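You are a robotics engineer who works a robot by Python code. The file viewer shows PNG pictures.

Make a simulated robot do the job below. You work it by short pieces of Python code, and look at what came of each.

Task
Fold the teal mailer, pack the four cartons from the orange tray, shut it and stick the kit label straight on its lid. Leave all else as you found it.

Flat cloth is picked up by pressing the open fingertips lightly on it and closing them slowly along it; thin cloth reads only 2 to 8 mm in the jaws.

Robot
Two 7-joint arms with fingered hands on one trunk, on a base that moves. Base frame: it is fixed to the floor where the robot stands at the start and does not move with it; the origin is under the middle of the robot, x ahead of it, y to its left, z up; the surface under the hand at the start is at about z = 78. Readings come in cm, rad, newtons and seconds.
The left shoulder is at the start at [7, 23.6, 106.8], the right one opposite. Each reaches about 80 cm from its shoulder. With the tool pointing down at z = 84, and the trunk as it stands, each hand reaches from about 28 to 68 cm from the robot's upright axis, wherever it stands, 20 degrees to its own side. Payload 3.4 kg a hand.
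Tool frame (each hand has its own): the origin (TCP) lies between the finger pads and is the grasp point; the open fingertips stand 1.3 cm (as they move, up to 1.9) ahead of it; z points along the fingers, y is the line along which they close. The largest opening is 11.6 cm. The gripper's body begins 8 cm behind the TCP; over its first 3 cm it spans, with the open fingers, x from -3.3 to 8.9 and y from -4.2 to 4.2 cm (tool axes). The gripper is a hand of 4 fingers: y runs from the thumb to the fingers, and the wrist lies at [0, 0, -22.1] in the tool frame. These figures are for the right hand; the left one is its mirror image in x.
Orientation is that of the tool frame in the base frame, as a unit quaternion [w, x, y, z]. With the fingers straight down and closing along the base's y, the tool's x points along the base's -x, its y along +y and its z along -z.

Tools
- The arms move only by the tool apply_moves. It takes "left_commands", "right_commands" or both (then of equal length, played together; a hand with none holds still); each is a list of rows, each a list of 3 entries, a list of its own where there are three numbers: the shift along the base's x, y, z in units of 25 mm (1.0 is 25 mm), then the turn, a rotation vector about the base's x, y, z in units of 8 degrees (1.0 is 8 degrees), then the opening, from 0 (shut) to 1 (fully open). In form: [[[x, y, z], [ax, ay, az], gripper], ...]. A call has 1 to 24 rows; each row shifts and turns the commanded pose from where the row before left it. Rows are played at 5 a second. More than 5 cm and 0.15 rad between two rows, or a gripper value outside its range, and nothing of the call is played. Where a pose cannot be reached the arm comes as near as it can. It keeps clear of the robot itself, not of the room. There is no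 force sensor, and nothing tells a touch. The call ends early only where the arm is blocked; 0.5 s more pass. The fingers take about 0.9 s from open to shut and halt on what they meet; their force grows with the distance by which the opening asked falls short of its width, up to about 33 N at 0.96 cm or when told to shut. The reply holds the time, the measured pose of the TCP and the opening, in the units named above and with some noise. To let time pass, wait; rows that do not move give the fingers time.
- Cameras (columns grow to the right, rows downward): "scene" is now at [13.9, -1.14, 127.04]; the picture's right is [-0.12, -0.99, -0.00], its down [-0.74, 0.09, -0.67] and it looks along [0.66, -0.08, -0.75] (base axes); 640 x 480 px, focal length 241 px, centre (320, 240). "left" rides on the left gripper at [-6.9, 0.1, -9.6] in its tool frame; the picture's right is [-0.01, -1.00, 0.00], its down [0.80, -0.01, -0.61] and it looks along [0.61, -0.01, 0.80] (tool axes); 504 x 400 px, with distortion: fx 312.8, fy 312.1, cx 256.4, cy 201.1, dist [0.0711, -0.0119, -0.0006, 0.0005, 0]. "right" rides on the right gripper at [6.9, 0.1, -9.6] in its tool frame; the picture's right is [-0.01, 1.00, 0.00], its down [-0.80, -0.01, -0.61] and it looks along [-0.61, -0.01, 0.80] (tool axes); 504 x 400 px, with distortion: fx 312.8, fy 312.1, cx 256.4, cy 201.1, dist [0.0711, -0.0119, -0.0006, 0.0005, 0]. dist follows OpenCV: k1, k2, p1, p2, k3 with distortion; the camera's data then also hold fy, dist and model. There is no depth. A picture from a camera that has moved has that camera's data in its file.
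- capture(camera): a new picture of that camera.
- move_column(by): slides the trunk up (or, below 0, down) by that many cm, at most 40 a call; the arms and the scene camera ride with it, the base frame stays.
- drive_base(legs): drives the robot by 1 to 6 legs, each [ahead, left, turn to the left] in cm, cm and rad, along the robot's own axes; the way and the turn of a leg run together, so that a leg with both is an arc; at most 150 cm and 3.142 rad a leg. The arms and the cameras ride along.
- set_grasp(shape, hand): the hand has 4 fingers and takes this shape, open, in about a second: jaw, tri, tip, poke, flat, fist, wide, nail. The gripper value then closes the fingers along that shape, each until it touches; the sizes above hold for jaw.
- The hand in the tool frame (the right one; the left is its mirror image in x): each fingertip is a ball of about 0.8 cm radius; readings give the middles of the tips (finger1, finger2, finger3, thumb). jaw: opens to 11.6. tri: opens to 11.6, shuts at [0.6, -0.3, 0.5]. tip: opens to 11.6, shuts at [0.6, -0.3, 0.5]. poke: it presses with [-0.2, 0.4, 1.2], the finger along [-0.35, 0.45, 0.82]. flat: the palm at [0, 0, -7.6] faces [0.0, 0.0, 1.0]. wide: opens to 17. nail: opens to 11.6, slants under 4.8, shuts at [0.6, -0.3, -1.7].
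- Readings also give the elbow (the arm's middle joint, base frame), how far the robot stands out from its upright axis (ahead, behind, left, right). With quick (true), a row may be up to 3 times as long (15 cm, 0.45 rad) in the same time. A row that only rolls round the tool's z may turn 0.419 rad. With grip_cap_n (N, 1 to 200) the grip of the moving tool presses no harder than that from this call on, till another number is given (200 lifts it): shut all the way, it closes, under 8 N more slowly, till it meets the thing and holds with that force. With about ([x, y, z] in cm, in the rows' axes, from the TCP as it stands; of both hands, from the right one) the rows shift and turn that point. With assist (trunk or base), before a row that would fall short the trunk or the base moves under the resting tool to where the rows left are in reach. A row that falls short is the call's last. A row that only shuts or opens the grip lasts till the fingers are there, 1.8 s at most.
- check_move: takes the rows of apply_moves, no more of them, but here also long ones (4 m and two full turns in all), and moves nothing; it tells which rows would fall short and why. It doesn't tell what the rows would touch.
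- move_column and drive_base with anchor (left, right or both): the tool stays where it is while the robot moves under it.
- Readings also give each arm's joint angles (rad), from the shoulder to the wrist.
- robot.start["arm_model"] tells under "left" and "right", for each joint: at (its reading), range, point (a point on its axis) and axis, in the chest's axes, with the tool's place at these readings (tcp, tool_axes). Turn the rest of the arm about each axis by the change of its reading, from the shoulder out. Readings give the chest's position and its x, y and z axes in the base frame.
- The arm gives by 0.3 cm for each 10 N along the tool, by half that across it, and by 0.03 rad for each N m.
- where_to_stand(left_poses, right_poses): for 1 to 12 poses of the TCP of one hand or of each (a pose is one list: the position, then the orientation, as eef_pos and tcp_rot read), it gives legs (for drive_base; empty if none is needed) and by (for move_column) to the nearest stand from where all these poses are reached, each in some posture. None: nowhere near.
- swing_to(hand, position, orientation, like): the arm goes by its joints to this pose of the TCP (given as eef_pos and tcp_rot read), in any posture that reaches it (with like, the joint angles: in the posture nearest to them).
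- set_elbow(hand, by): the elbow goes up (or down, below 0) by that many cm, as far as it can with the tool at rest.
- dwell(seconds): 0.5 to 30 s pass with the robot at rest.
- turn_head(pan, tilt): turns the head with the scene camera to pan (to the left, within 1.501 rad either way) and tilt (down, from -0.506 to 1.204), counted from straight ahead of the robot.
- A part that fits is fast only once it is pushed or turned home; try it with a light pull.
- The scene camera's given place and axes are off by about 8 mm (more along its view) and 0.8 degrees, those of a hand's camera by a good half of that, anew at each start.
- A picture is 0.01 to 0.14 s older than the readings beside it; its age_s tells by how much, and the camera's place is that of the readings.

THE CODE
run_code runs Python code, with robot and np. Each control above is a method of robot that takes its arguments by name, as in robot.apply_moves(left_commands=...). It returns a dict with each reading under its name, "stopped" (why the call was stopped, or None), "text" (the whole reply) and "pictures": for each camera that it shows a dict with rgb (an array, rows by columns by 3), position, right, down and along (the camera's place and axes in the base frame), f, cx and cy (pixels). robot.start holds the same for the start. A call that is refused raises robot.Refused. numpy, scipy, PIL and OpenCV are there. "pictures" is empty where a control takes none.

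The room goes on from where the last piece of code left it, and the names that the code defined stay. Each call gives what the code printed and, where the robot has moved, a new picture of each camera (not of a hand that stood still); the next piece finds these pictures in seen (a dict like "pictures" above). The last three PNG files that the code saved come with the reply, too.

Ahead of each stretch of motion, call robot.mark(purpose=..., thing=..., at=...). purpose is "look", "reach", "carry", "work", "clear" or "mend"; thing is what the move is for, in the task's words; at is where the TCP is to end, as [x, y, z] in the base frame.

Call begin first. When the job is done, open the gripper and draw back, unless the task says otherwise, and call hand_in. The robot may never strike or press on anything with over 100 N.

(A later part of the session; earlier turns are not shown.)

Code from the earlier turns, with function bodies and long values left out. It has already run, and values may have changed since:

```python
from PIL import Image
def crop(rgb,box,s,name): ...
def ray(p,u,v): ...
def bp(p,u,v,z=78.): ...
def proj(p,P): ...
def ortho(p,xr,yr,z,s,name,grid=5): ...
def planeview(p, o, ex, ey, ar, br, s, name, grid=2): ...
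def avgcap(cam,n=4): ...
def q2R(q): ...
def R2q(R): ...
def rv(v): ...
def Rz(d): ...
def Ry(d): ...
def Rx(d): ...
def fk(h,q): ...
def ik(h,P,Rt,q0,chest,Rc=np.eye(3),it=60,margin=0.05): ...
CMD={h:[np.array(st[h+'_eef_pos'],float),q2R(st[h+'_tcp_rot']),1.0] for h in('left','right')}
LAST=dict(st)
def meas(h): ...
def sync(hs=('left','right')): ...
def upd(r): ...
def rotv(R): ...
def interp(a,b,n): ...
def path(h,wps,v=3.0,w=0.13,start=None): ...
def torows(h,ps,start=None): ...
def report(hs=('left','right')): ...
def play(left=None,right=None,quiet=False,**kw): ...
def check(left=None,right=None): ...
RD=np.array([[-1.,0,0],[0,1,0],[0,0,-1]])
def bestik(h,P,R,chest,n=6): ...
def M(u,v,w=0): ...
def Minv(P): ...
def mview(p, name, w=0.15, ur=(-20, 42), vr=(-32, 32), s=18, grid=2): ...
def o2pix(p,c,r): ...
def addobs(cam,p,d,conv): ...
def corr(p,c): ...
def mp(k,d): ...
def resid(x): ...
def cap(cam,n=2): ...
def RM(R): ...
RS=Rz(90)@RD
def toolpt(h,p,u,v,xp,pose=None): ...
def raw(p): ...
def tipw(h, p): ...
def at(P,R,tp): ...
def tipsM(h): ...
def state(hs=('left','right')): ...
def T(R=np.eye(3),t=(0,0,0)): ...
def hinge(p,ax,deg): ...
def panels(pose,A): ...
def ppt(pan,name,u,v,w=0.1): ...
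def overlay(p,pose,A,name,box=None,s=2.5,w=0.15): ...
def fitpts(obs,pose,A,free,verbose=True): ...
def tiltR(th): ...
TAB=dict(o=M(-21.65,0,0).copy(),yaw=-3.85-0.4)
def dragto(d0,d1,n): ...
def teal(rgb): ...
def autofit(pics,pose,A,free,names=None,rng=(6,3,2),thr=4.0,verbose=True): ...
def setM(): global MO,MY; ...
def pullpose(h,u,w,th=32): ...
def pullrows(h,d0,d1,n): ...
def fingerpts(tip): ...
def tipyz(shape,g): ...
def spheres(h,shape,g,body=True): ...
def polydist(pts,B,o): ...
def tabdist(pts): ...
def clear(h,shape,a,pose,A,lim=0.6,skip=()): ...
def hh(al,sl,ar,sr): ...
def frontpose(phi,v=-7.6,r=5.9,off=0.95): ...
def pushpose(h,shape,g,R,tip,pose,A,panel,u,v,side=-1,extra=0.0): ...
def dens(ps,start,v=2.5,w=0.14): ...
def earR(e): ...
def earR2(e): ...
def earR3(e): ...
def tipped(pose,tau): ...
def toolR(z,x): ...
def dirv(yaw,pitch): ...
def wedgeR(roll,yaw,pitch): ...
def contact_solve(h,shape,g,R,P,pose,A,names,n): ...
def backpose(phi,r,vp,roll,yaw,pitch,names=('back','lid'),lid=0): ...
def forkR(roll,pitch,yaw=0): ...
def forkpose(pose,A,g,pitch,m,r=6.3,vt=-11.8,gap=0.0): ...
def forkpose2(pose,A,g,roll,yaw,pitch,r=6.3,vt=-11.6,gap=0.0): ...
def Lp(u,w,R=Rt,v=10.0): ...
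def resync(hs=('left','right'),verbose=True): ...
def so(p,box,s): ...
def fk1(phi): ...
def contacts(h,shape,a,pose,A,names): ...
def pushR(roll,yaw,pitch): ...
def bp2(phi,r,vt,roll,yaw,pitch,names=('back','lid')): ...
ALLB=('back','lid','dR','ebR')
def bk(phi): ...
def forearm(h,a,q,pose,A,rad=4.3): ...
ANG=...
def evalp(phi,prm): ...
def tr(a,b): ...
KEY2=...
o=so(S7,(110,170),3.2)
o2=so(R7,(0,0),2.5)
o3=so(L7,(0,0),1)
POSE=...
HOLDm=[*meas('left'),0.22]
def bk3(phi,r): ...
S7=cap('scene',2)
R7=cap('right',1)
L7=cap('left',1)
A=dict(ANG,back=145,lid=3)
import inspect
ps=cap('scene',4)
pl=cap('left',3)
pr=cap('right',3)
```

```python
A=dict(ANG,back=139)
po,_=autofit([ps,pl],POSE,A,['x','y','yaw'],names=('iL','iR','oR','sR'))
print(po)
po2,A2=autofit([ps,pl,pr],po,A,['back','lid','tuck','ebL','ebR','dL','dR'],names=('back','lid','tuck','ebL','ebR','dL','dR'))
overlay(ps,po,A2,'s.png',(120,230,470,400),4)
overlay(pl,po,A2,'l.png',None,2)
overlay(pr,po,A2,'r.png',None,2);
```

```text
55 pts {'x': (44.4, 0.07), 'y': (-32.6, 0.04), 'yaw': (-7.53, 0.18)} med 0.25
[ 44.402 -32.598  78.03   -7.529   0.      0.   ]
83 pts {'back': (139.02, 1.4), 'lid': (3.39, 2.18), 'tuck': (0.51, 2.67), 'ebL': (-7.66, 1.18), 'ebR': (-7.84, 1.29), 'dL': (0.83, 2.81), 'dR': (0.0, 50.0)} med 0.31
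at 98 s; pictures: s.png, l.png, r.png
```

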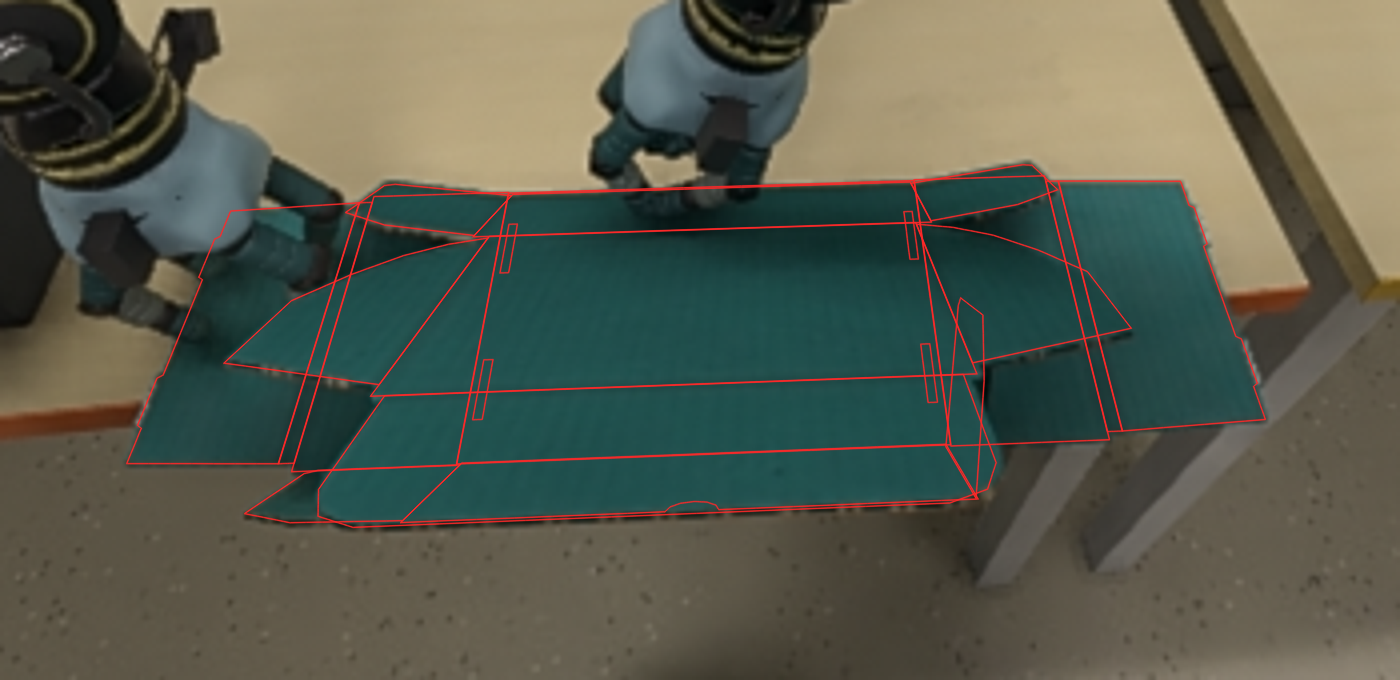

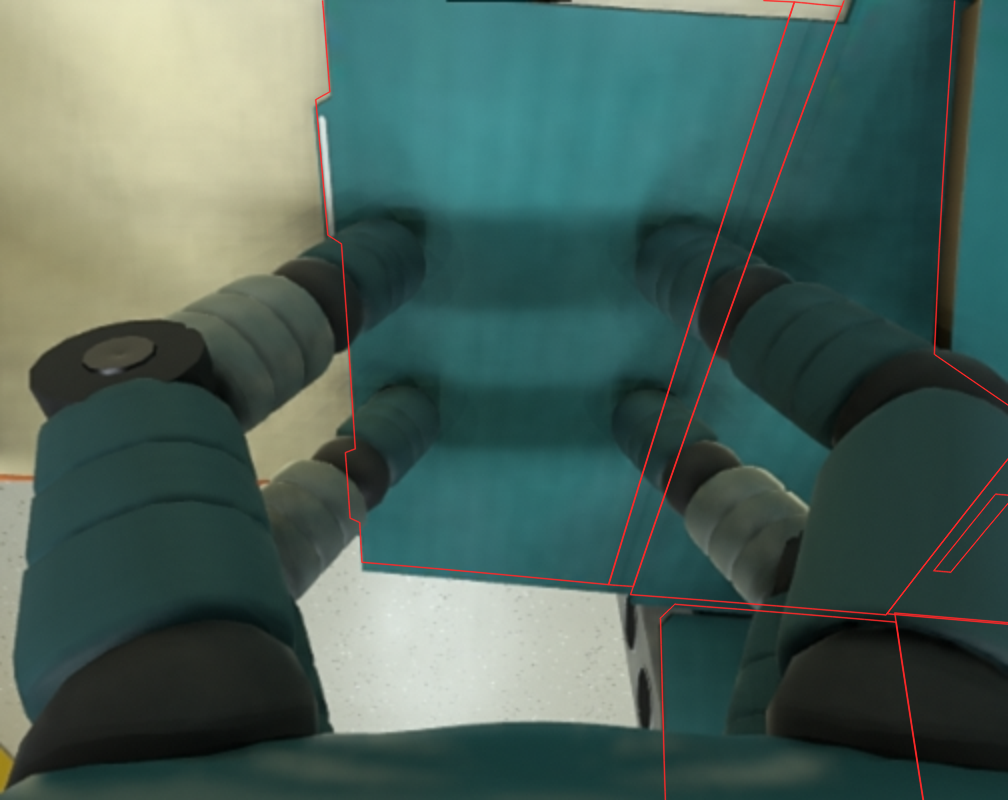

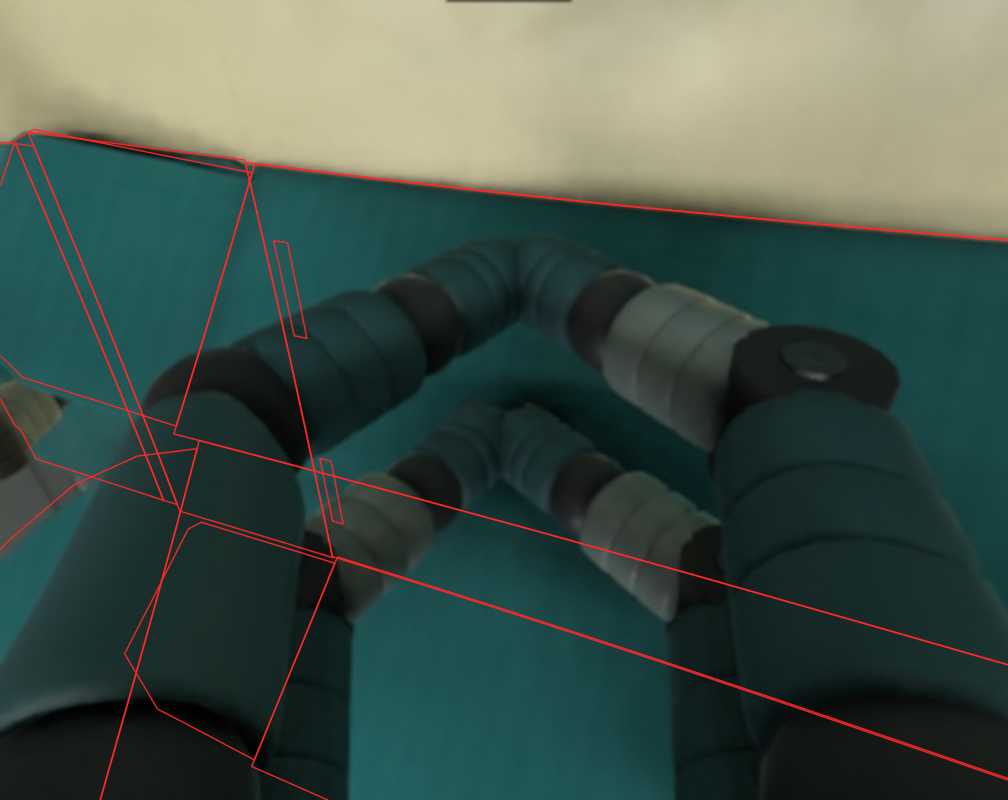

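```python
POSE=po.copy(); POSE[0]-=0.05; setM()
ANG.update(back=139,lid=0.5,ebL=0,ebR=0)
seq=[134,127,120,113,106,100,94,88,83,78,73,68,64,60,56]
Rp=[]
for ph in seq:
    a,A=bk(ph); Rp.append(a)
    print(ph,Minv(a[0]).round(1),contacts('right','jaw',a,POSE,A,ALLB),clear('right','jaw',a,POSE,A,0.5,skip=ALLB), clear('left','jaw',[*meas('left'),0.32],POSE,A,0.3,skip=('iL','sL')))
Rd=dens(Rp,CMD['right'],v=2.5,w=0.145); print(len(Rd)); check(right=Rd)
print(Minv(CMD['right'][0]))
```

```text
134 [5.7 2.5 6.3] [('back', 'f-+_0', [14.3, 2.0])] {} {'ebL': (-0.11, 'f--_4'), 'table': (0.26, 'f++_0')}
127 [6.4 2.5 6.7] [('back', 'f-+_0', [14.3, 2.0])] {} {'ebL': (-0.11, 'f--_4'), 'table': (0.26, 'f++_0')}
120 [7.1 2.5 7. ] [('back', 'f-+_0', [14.3, 2.0])] {} {'ebL': (0.11, 'f--_5'), 'table': (0.26, 'f++_0')}
113 [7.9 2.  7.2] [('back', 'f-+_0', [14.3, 1.5])] {} {'table': (0.26, 'f++_0')}
106 [8.7 1.6 7.3] [('back', 'f-+_0', [14.3, 1.0])] {} {'table': (0.26, 'f++_0')}
100 [9.4 0.4 7.4] [('back', 'f-+_0', [14.4, -0.1]), ('lid', 'f--_0', [15.5, 1.0])] {} {'table': (0.26, 'f++_0')}
94 [10.1 -0.8  7.6] [('back', 'f-+_0', [14.5, -1.3]), ('lid', 'f--_0', [15.8, -0.3])] {} {'table': (0.26, 'f++_0')}
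88 [10.8 -2.6  6.2] [('back', 'f--_0', [14.6, -2.2]), ('lid', 'f--_1', [15.5, -2.6])] {} {'table': (0.26, 'f++_0')}
83 [11.4 -3.3  6.1] [('back', 'f--_0', [14.6, -3.0]), ('lid', 'f--_1', [15.5, -3.5])] {} {'table': (0.26, 'f++_0')}
78 [12.  -4.3  6. ] [('back', 'f--_0', [14.7, -4.1]), ('lid', 'f--_1', [15.6, -4.6]), ('dR', 'box', [17.5, -13.7])] {} {'table': (0.26, 'f++_0')}
73 [12.9 -5.4  5.8] [('back', 'f--_1', [15.7, -5.8]), ('lid', 'f--_5', [19.0, -8.2])] {} {'table': (0.26, 'f++_0')}
68 [14.2 -6.2  5.8] [('lid', 'f--_5', [19.3, -9.1])] {} {'table': (0.26, 'f++_0')}
64 [15.2 -6.8  5.8] [('lid', 'f--_5', [19.5, -9.9]), ('dR', 'f--_6', [19.5, -10.8])] {} {'table': (0.26, 'f++_0')}
60 [16.2 -7.3  5.6] [('lid', 'f--_5', [19.6, -10.6]), ('dR', 'f--_5', [19.6, -10.6])] {} {'table': (0.26, 'f++_0')}
56 [17.1 -7.9  5.4] [('lid', 'f--_5', [19.7, -11.3]), ('dR', 'f--_5', [19.7, -11.3])] {} {'table': (0.26, 'f++_0')}
15
right 15 rows: every row is in reach
right fingertips at the last pose, as now bent (base frame): [[62.2, -42.5, 82.7], [58.4, -42.3, 83.0], [58.4, -42.1, 83.9], [62.1, -42.7, 83.6]]
[5.711 2.531 4.782]
at 98 s; pictures: scene
```

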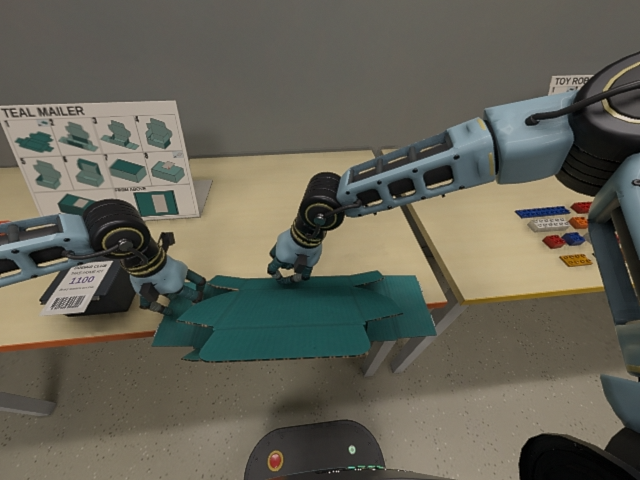

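```python
robot.mark(purpose='work',thing='teal mailer back wall',at=Rd[-1][0].round(1).tolist())
play(right=Rd)
ps=cap('scene',3); pl=cap('left',2); pr=cap('right',2)
A=dict(ANG,back=62)
overlay(ps,POSE,A,'s.png',(120,110,520,400),3)
overlay(pr,POSE,A,'r.png',None,2);
```

```text
t 102.6
right pos [ 60.26 -42.86  83.22] err [-0.04 -0.16 -0.19] rot err deg [0.5 0.  0.1] w 0.0 q [1.023, 0.737, -1.391, 1.164, -0.202, 1.082, -1.911] elb [29.93, -72.55, 95.63]
at 103 s; pictures: scene, right, s.png, r.png
```

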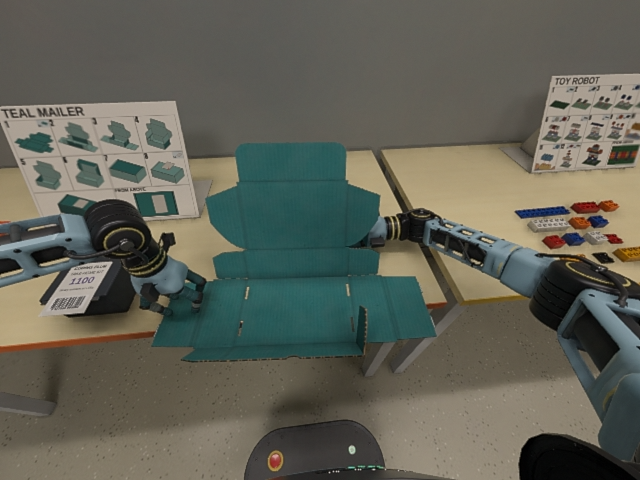

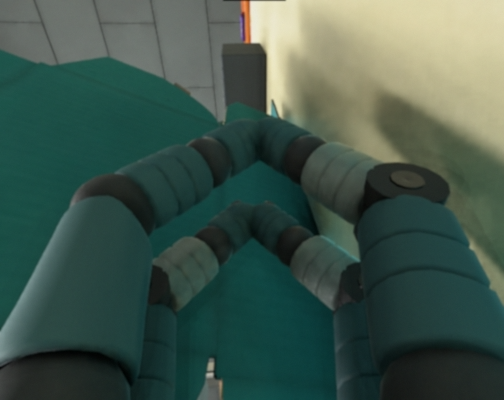

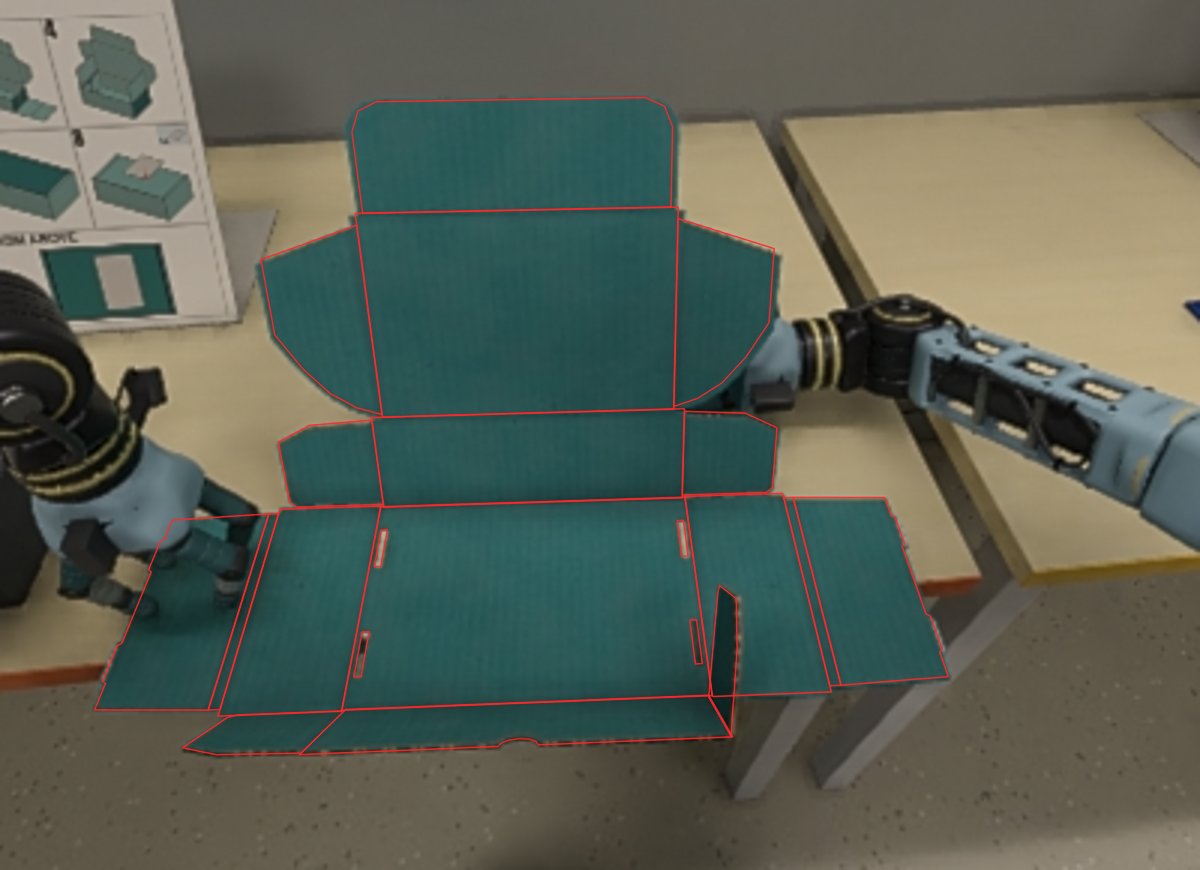

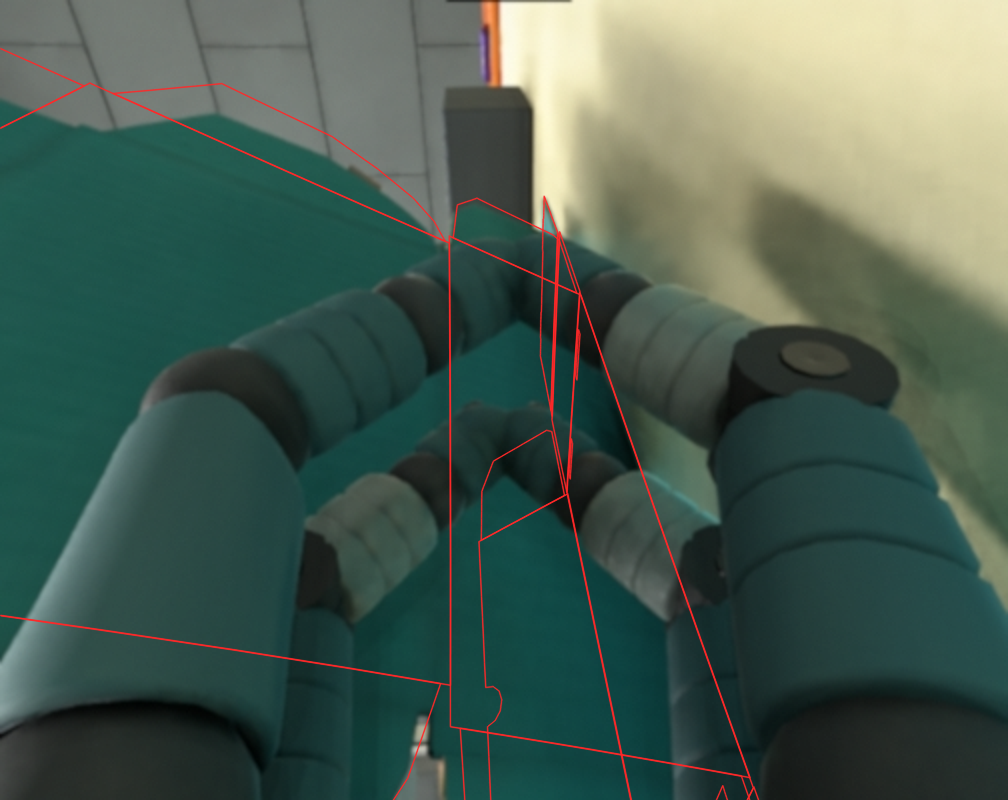

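```python
A=dict(ANG,back=62,lid=3)
po,A=autofit([ps,pl],POSE,A,['x','y','yaw','back','lid','front','efR'])
po,A=autofit([ps,pl,pr],po,A,['x','y','yaw','back','lid','front','efR','ebR','ebL','tuck'])
overlay(ps,po,A,'s.png',(120,110,520,400),3);
print(Minv(meas('left')[0]), Minv(meas('right')[0]))
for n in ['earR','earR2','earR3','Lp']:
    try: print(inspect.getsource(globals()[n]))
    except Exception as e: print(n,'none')
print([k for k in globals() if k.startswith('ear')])
```

```text
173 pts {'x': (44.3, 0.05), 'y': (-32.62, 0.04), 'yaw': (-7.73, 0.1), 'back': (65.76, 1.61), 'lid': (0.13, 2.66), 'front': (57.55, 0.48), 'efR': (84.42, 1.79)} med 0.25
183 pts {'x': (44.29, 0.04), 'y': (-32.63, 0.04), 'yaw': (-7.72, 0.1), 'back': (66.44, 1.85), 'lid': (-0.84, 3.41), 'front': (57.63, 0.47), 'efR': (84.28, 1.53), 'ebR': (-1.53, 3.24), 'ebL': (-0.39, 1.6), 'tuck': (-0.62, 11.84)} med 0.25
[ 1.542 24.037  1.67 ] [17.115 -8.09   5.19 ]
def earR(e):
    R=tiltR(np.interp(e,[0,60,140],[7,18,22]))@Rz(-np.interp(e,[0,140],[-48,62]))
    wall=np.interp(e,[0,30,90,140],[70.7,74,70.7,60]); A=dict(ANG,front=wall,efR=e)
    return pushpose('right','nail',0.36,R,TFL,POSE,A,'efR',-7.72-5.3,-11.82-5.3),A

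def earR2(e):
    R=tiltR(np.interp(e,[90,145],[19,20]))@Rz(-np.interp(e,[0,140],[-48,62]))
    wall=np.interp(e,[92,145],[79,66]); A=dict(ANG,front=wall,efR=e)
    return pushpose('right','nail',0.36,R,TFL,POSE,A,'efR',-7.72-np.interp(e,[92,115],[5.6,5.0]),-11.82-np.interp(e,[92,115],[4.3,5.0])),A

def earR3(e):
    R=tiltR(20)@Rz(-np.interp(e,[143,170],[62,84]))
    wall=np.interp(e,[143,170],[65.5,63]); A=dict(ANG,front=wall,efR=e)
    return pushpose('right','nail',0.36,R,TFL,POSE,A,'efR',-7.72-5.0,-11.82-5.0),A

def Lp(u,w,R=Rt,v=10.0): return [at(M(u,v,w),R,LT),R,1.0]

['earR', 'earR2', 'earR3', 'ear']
at 103 s; pictures: s.png
```

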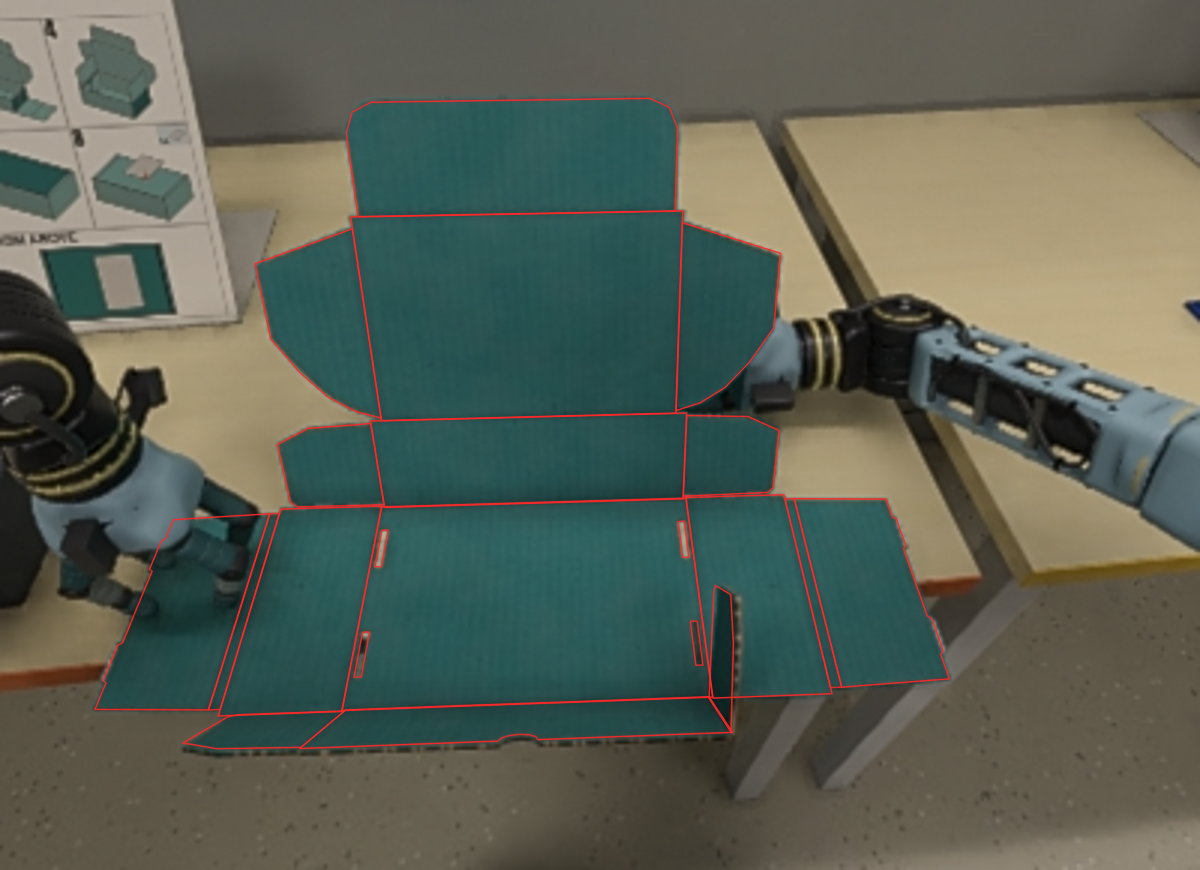

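```python
POSE=po.copy(); POSE[0]-=0.03; setM()
ANG.update(back=66,lid=0,front=55.5,efR=82.5,ebL=0,ebR=0,tuck=0)
print(Minv(CMD['left'][0]),CMD['left'][2])
RF=toolR([0,0,-1],[1,0,0])   # right hand, down, camera far
def leanR(al,be,roll,R0=RF): return RM(Ry(-be)@Rx(al)@Rz(-roll)@R0)
TS=[-1.9,0,0.5]
KE=np.array([#e wall r d al be roll
 (-12,66,4.6,5.3,74,-14,0),(0,66,4.6,5.3,68,-12,4),(20,72,4.6,5.3,58,-6,14),(45,76,4.4,5.3,46,0,36),(70,75,3.6,5.3,34,4,64),(90,71,2.8,5.3,26,6,88),(115,66,2.2,5.3,20,8,114),(140,63,1.8,5.3,15,8,140),(163,60,1.7,5.3,10,8,160)])
def ebR(e,dw=0):
    k=[np.interp(e,KE[:,0],KE[:,j]) for j in range(1,7)]; A=dict(ANG,back=k[0]+dw,ebR=e)
    R=leanR(*k[3:]); return pushpose('right','jaw',0,R,TS,POSE,A,'ebR',7.72+k[1],-11.82-k[2]),A
HL=[M(0.1,3.5,0.7),RM(RS),1.0]; HLm=[M(0.1,3.5,1.5),RM(RS),1.0]
q=np.array(LAST['right_joint angles'])
for e in [-12,0,10,20,32,45,58,70,80,90,103,115,128,140,152,163]:
    a,A=ebR(e); A2=dict(A,back=A['back']+9)
    q,er,fa=forearm('right',a,q,POSE,A)
    print(e,Minv(a[0]).round(1),contacts('right','jaw',a,POSE,A,['ebR']),clear('right','jaw',a,POSE,A,1.0,skip=('ebR',)),clear('right','jaw',a,POSE,A2,0.7,skip=('ebR',)),hh(HLm,'jaw',a,'jaw'),er,fa)
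print(clear('left','jaw',HLm,POSE,dict(ANG,back=90,front=90),1.5))
```

```text
[ 1.483 24.59   0.53 ] 0.3
-12 [ 13.8 -17.2   3. ] [('ebR', 'f--_2', [14.7, -18.0])] {'table': (-1.08, 'f++_5')} {'table': (-1.08, 'f++_5')} (17.3, 'f+-_3', 'f--_0') 0.0 11.5
0 [ 12.5 -17.6   3.5] [('ebR', 'f--_2', [14.8, -17.9])] {'table': (-0.08, 'f++_5')} {'table': (-0.08, 'f++_5')} (17.3, 'f+-_3', 'f--_0') 0.0 12.6
10 [ 11.3 -17.8   4. ] [('ebR', 'f--_1', [13.9, -17.2])] {'table': (0.89, 'f++_5')} {} (17.1, 'f+-_4', 'f--_0') 0.0 13.4
20 [ 10.1 -17.8   4.4] [('ebR', 'f--_0', [13.0, -16.7])] {} {} (16.7, 'f+-_5', 'f--_0') 0.0 14.3
32 [  8.8 -17.7   4.6] [('ebR', 'f--_0', [12.9, -16.6])] {} {} (16.3, 'f+-_5', 'f--_0') 0.0 13.3
45 [  7.4 -17.4   4.7] [('ebR', 'f--_0', [12.7, -16.6])] {} {'dR': (0.65, 'f--_5')} (15.6, 'box', 'f--_0') 0.0 11.9
58 [  6.1 -16.9   4.4] [('ebR', 'f--_0', [12.2, -16.5])] {} {'dR': (0.56, 'f--_5')} (14.7, 'box', 'f--_0') 0.0 10.8
70 [  5.  -16.2   4.3] [('ebR', 'f--_0', [11.7, -16.4])] {} {'dR': (0.65, 'f--_5')} (13.9, 'box', 'f--_0') 0.0 10.1
80 [  4.3 -15.5   4.2] [('ebR', 'f--_0', [11.3, -16.4])] {} {} (13.3, 'box', 'f--_0') 0.0 10.2
90 [  3.7 -14.7   4.1] [('ebR', 'f--_0', [10.9, -16.4])] {} {} (12.3, 'box', 'f-+_2') 0.0 10.6
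103 [  3.3 -13.4   4.1] [('ebR', 'f--_0', [10.5, -16.4])] {} {} (10.4, 'box', 'f-+_5') 0.0 11.5
115 [  3.1 -12.2   4. ] [('ebR', 'f--_0', [10.2, -16.4])] {'efR': (0.8, 'f++_5')} {} (8.3, 'box', 'f-+_5') 0.0 12.5
128 [  3.1 -10.9   3.8] [('ebR', 'f--_0', [9.9, -16.4])] {} {} (6.4, 'box', 'f-+_5') 0.0 12.9
140 [ 3.4 -9.7  3.5] [('ebR', 'f--_0', [9.7, -16.3])] {} {} (5.1, 'box', 'f-+_5') 0.0 12.5
152 [ 4.  -8.6  3.3] [('ebR', 'f--_0', [9.6, -16.3])] {} {} (4.4, 'box', 'f-+_6') 0.0 12.5
163 [ 4.6 -7.8  2.9] [('ebR', 'f--_0', [9.5, -16.3])] {'base': (0.99, 'f+-_0')} {} (3.8, 'f+-_7', 'f-+_5') 0.0 12.6
{'base': (-0.01, 'f++_0'), 'front': (0.31, 'f-+_0'), 'back': (0.11, 'f+-_0'), 'table': (0.18, 'f--_0')}
at 103 s; pictures: none, as the robot has not moved
```

```python
KE=np.array([#e wall r d al be roll
 (-12,66,5.9,5.0,66,-22,-4),(0,66,5.7,5.1,63,-17,0),(20,72,5.2,5.4,57,-8,12),(45,76,4.5,5.7,47,0,34),(70,75,3.6,5.7,35,5,62),(90,71,2.8,5.7,27,7,86),(115,66,2.1,5.7,21,8,112),(140,63,1.7,5.7,15,8,138),(163,60,1.6,5.7,10,8,158)])
q=np.array(LAST['right_joint angles']); EP=[]
for e in [-12,0,10,20,32,45,58,70,80,90,103,115,128,140,152,163]:
    a,A=ebR(e); A2=dict(A,back=A['back']+9); EP.append(a)
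    q,er,fa=forearm('right',a,q,POSE,A)
    print(e,Minv(a[0]).round(1),contacts('right','jaw',a,POSE,A,['ebR']),clear('right','jaw',a,POSE,A,1.0,skip=('ebR',)),clear('right','jaw',a,POSE,A2,0.7,skip=('ebR',)),hh(HLm,'jaw',a,'jaw'),er,fa,q.round(1))
Ra=path('right',[(M(16.2,-13,5.4),leanR(78,-10,-3),0),(EP[0][0],EP[0][1],0)],v=2.5,w=0.1)
for a in Ra: print(Minv(a[0]).round(1),clear('right','jaw',a,POSE,ANG,1.2))
La=path('left',[(M(1.5,24.3,3.2),None,0.3,2.8),(M(1.0,17,4.6),RM(Rz(35)@RD),0.6),(M(0.1,7,4.4),RM(Rz(80)@RD),1.0),(M(0.1,3.5,2.6),RM(RS),1.0),(HL[0],None,None,0.7)],v=2.6,w=0.145)
for a in La: print(Minv(a[0]).round(1),clear('left','jaw',a,POSE,ANG,1.2))
check(left=La,right=Ra+dens(EP[1:],EP[0]))
```

```text
-12 [ 14.1 -16.8   4.1] [('ebR', 'f-+_2', [12.5, -19.1])] {'table': (0.61, 'f++_5')} {'table': (0.61, 'f++_5')} (17.1, 'f+-_4', 'f--_0') 0.0 14.0 [ 1.2  0.9 -1.6  1.2 -0.4  1.2 -1.5]
0 [ 12.9 -17.4   4.5] [('ebR', 'f--_1', [15.0, -17.0])] {} {} (17.1, 'f+-_4', 'f--_0') 0.0 14.5 [ 1.3  1.  -1.6  1.4 -0.5  1.2 -1.4]
10 [ 11.6 -17.7   4.8] [('ebR', 'f--_1', [14.8, -17.1])] {} {} (17.0, 'f+-_5', 'f--_0') 0.0 14.6 [ 1.3  1.1 -1.7  1.5 -0.5  1.1 -1.3]
20 [ 10.3 -17.9   5. ] [('ebR', 'f--_0', [13.6, -16.8])] {} {} (16.8, 'f+-_5', 'f--_0') 0.0 14.2 [ 1.4  1.2 -1.7  1.6 -0.6  1.  -1.2]
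32 [  8.8 -17.9   5. ] [('ebR', 'f--_0', [13.2, -16.9])] {} {} (16.5, 'f+-_5', 'f--_0') 0.0 13.4 [ 1.4  1.2 -1.7  1.8 -0.7  0.9 -0.9]
45 [  7.2 -17.7   4.8] [('ebR', 'f--_0', [12.8, -17.0])] {} {} (15.7, 'box', 'f--_0') 0.0 12.5 [ 1.5  1.3 -1.8  1.9 -0.9  0.9 -0.6]
58 [  5.8 -17.1   4.6] [('ebR', 'f--_0', [12.3, -16.9])] {} {} (14.8, 'box', 'f--_0') 0.0 11.4 [ 1.6  1.3 -1.9  2.  -1.1  0.8 -0.2]
70 [  4.7 -16.4   4.4] [('ebR', 'f--_0', [11.8, -16.9])] {} {} (13.9, 'box', 'f--_0') 0.0 10.8 [ 1.7  1.3 -1.9  2.1 -1.3  0.8  0.2]
80 [  4.  -15.6   4.3] [('ebR', 'f--_0', [11.3, -16.8])] {} {} (13.2, 'box', 'f--_0') 0.0 10.9 [ 1.7  1.2 -1.9  2.2 -1.4  0.9  0.6]
90 [  3.4 -14.7   4.2] [('ebR', 'f--_0', [10.9, -16.8])] {} {} (12.3, 'box', 'f-+_1') 0.0 11.3 [ 1.8  1.2 -2.   2.2 -1.5  0.9  1. ]
103 [  3.  -13.4   4.1] [('ebR', 'f--_0', [10.5, -16.8])] {} {} (10.5, 'box', 'f-+_4') 0.0 12.0 [ 1.8  1.1 -2.   2.3 -1.6  0.9  1.3]
115 [  2.8 -12.1   4. ] [('ebR', 'f--_0', [10.1, -16.8])] {'efR': (0.6, 'f++_5')} {'efR': (0.6, 'f++_5')} (8.4, 'box', 'f-+_5') 0.0 12.8 [ 1.8  1.  -2.   2.3 -1.6  0.9  1.7]
128 [  2.9 -10.7   3.8] [('ebR', 'f--_0', [9.9, -16.8])] {} {} (6.3, 'box', 'f-+_5') 0.0 12.8 [ 1.8  0.9 -2.   2.2 -1.7  1.   2. ]
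140 [ 3.2 -9.4  3.6] [('ebR', 'f--_0', [9.6, -16.7])] {} {} (4.8, 'box', 'f-+_5') 0.0 12.4 [ 1.8  0.8 -2.   2.2 -1.7  1.   2.3]
152 [ 3.8 -8.3  3.3] [('ebR', 'f--_0', [9.5, -16.7])] {} {} (4.1, 'box', 'f-+_6') 0.0 12.4 [ 1.8  0.7 -1.9  2.1 -1.7  1.1  2.5]
163 [ 4.5 -7.4  2.9] [('ebR', 'f--_0', [9.4, -16.7])] {'base': (0.97, 'f+-_0')} {} (3.5, 'f+-_7', 'f-+_5') 0.0 12.5 [ 1.8  0.7 -1.9  2.1 -1.7  1.1  2.7]
[16.9 -9.6  5.4] {'table': (0.98, 'f++_5')}
[ 16.5 -11.3   5.4] {'table': (1.09, 'f++_5')}
[ 16.2 -13.    5.4] {}
[ 15.5 -14.3   5. ] {'table': (1.0, 'f++_5')}
[ 14.8 -15.6   4.6] {'table': (0.8, 'f++_5')}
[ 14.1 -16.8   4.1] {'table': (0.61, 'f++_5')}
[ 1.5 24.3  3.2] {}
[ 1.4 22.5  3.5] {}
[ 1.2 20.6  3.9] {}
[ 1.1 18.8  4.2] {}
[ 1.  17.   4.6] {}
[ 0.9 15.3  4.6] {}
[ 0.7 13.7  4.5] {}
[ 0.5 12.   4.5] {}
[ 0.4 10.3  4.5] {}
[0.3 8.7 4.4] {}
[0.1 7.  4.4] {}
[0.1 5.2 3.5] {'back': (1.07, 'f--_0')}
[0.1 3.5 2.6] {'base': (1.09, 'f++_0'), 'back': (0.84, 'f+-_0')}
[0.1 3.5 2. ] {'base': (0.46, 'f++_0'), 'front': (0.87, 'f-+_0'), 'back': (0.58, 'f+-_0'), 'table': (0.65, 'f--_0')}
[0.1 3.5 1.3] {'base': (-0.18, 'f++_0'), 'front': (0.51, 'f-+_0'), 'back': (0.32, 'f+-_0'), 'table': (0.01, 'f--_0')}
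[0.1 3.5 0.7] {'base': (-0.81, 'f++_0'), 'front': (0.31, 'f-+_0'), 'back': (0.11, 'f+-_0'), 'table': (-0.62, 'f--_0')}
left 16 rows: every row is in reach
left fingertips at the last pose, as now bent (base frame): [[42.8, -26.9, 78.3], [41.8, -30.7, 78.3], [47.1, -31.4, 78.2], [47.6, -27.6, 78.3]]
right 33 rows: every row is in reach
right fingertips at the last pose, as now bent (base frame): [[45.7, -40.5, 80.1], [49.3, -39.8, 81.0], [49.6, -40.6, 80.8], [45.9, -41.4, 80.2]]
at 103 s; pictures: scene
```

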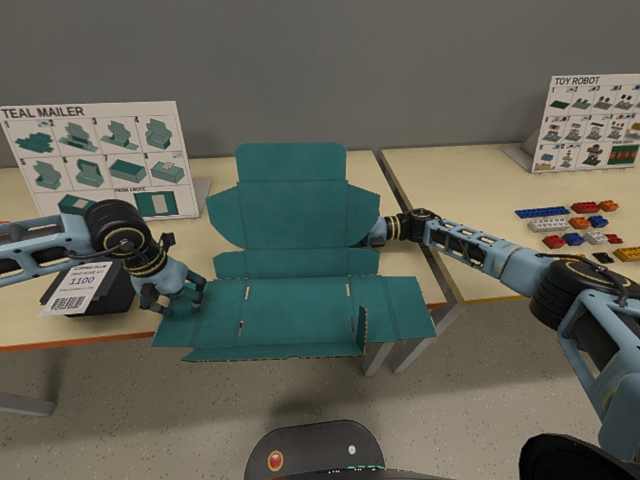

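```python
La=path('left',[(M(1.5,24.3,2.0),None,0.3,1.6),(M(1.5,23.8,3.6),None,0.3,1.8),(M(1.0,17,4.6),RM(Rz(35)@RD),0.6),(M(0.1,7,4.4),RM(Rz(80)@RD),1.0),(M(0.1,3.5,2.6),RM(RS),1.0)],v=2.6,w=0.145)
Ra2=dens([[M(16.2,-13,5.4),leanR(78,-10,-3),0],[EP[0][0]+[0,0,0.2],EP[0][1],0]],CMD['right'],v=1.1,w=0.06)
robot.mark(purpose='reach',thing='teal mailer base (left hand holds it) and right back ear',at=La[-1][0].round(1).tolist())
play(left=La,right=Ra2)
ps=cap('scene',3); pl=cap('left',2); pr=cap('right',2)
po,A=autofit([ps,pl],POSE,ANG,['x','y','yaw','back','front'],names=('iL','iR','oR','sR','oL','sL','tuck','dL','ebL','efL'))
overlay(ps,po,A,'s.png',(120,110,520,400),3)
overlay(pl,po,A,'l.png',None,2);
```

```text
t 107.0
left pos [ 44.66 -28.99  80.56] err [-0.17  0.18 -0.07] rot err deg [ 0.3 -0.  -0.1] w 11.61 q [1.826, 0.436, -1.948, 1.988, -1.464, 1.243, 1.417] elb [41.18, -0.42, 112.39]
right pos [ 56.1  -51.39  82.29] err [ 0.14 -0.17 -0.09] rot err deg [ 0.3 -0.2 -0.1] w 0.0 q [1.244, 0.951, -1.595, 1.271, -0.401, 1.227, -1.463] elb [27.74, -76.61, 100.83]
121 pts {'x': (44.27, 0.05), 'y': (-32.64, 0.06), 'yaw': (-7.73, 0.11), 'back': (65.69, 0.72), 'front': (56.78, 0.88)} med 0.25
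at 107 s; pictures: scene, right, left, s.png, l.png
```

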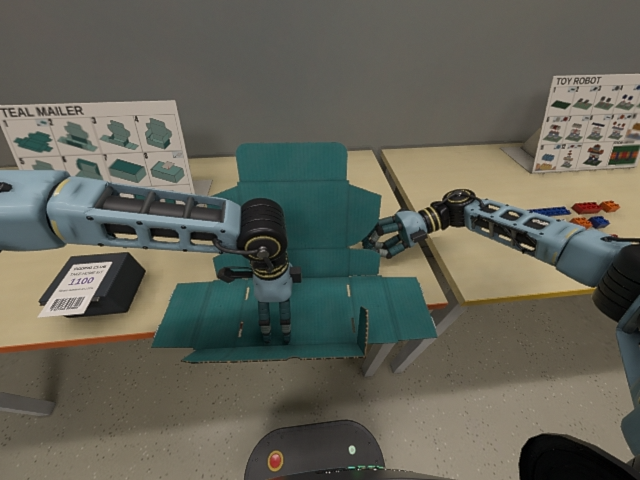

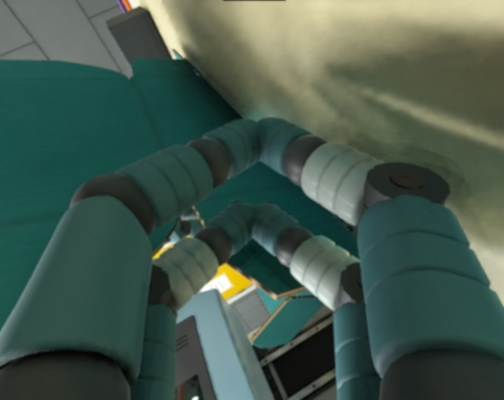

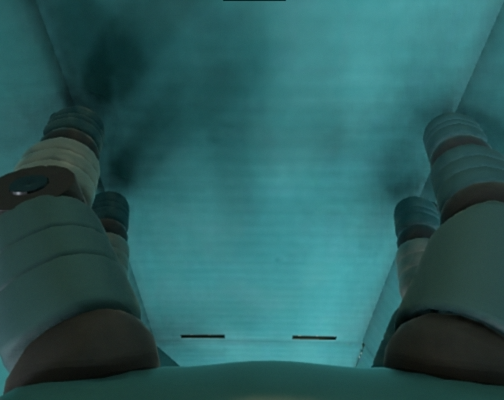

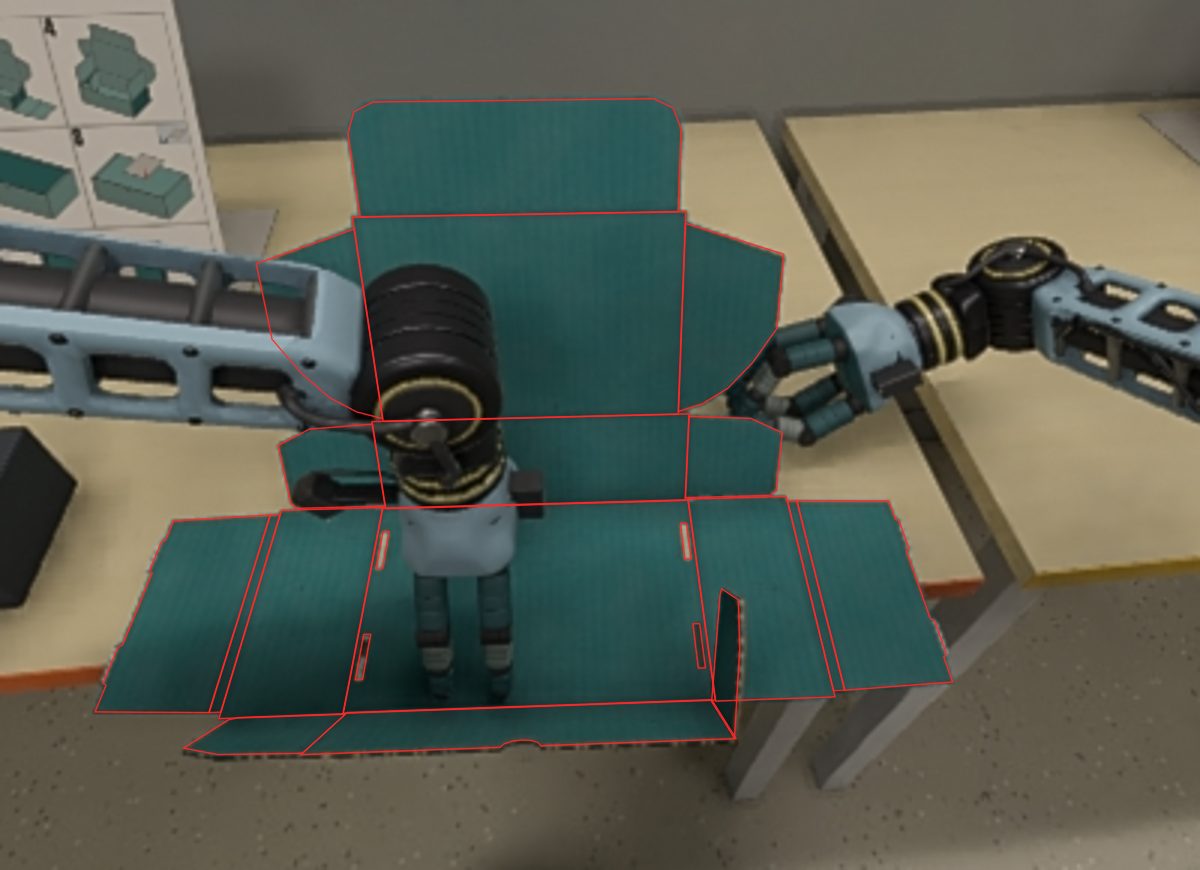

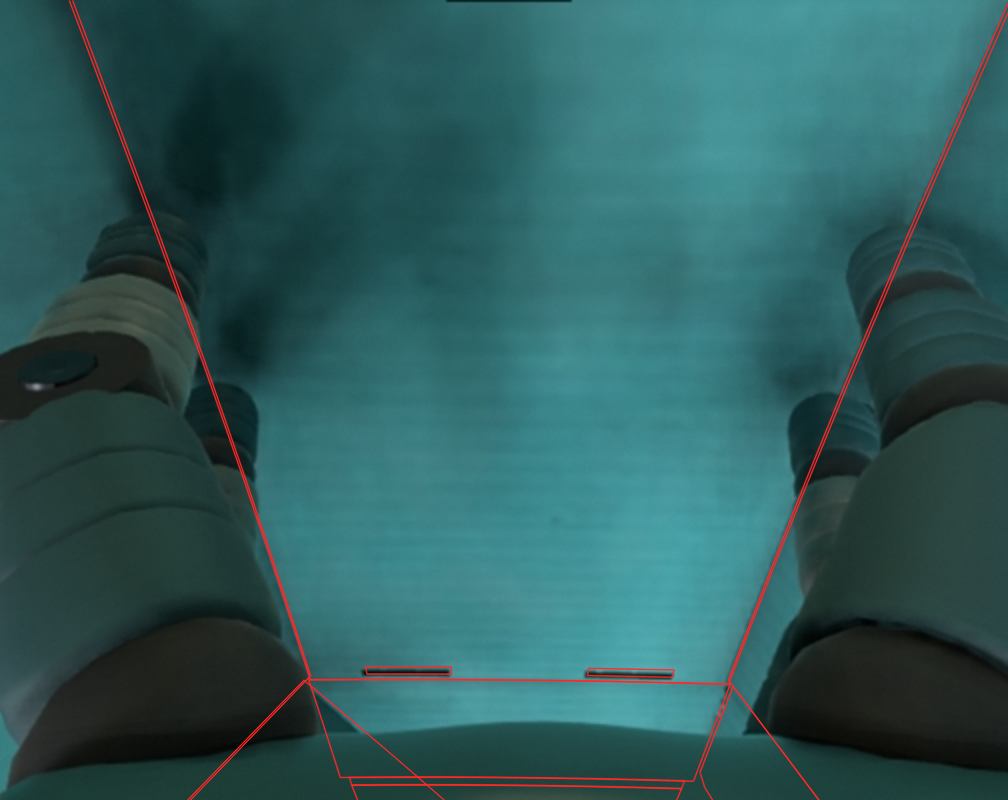

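```python
robot.mark(purpose='work',thing='teal mailer right back ear',at=EP[11][0].round(1).tolist())
Lb=path('left',[(M(0.2,3.5,0.7),None,None,0.7)])
Rb=[CMD['right']]*2+dens(EP[1:12],CMD['right'],v=2.0,w=0.145)
print(len(Rb))
play(left=Lb,right=Rb); state()
ps=cap('scene',3); pl=cap('left',2); pr=cap('right',2)
A=ebR(115)[1]
overlay(ps,POSE,A,'s.png',(200,160,480,400),4)
overlay(pr,POSE,A,'r.png',None,2);
```

```text
21
t 111.7
left pos [ 45.02 -29.2   79.29] err [ 0.09 -0.01  0.56] rot err deg [ 0.2 -0.3 -0.1] w 11.6 q [1.799, 0.428, -1.96, 1.965, -1.487, 1.229, 1.41] elb [41.18, -0.47, 111.63]
right pos [ 45.21 -45.08  82.11] err [-0.21 -0.11  0.06] rot err deg [ 0.  -0.3 -0.1] w 0.0 q [1.721, 1.056, -1.881, 2.283, -1.672, 0.997, 1.667] elb [26.42, -78.27, 108.52]
left tcpM [0.29 3.5  1.26] tips tool [[-1.89, 6.54, 0.39], [1.89, 6.61, 0.48], [1.88, -6.59, 0.43], [-1.87, -6.61, 0.47]] 
   tipsM [[-6.24, 5.41, 0.85], [-6.32, 1.63, 0.75], [6.88, 1.6, 0.85], [6.91, 5.35, 0.82]]
right tcpM [  2.61 -12.21   4.08] tips tool [[1.93, 0.59, 0.48], [-1.92, 0.43, 0.28], [-1.86, -0.44, 0.5], [1.97, -0.27, 0.31]] 
   tipsM [[1.5, -13.5, 2.9], [2.87, -10.3, 4.56], [3.7, -10.58, 4.33], [2.27, -13.9, 3.04]]
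at 112 s; pictures: scene, right, left, s.png, r.png
```

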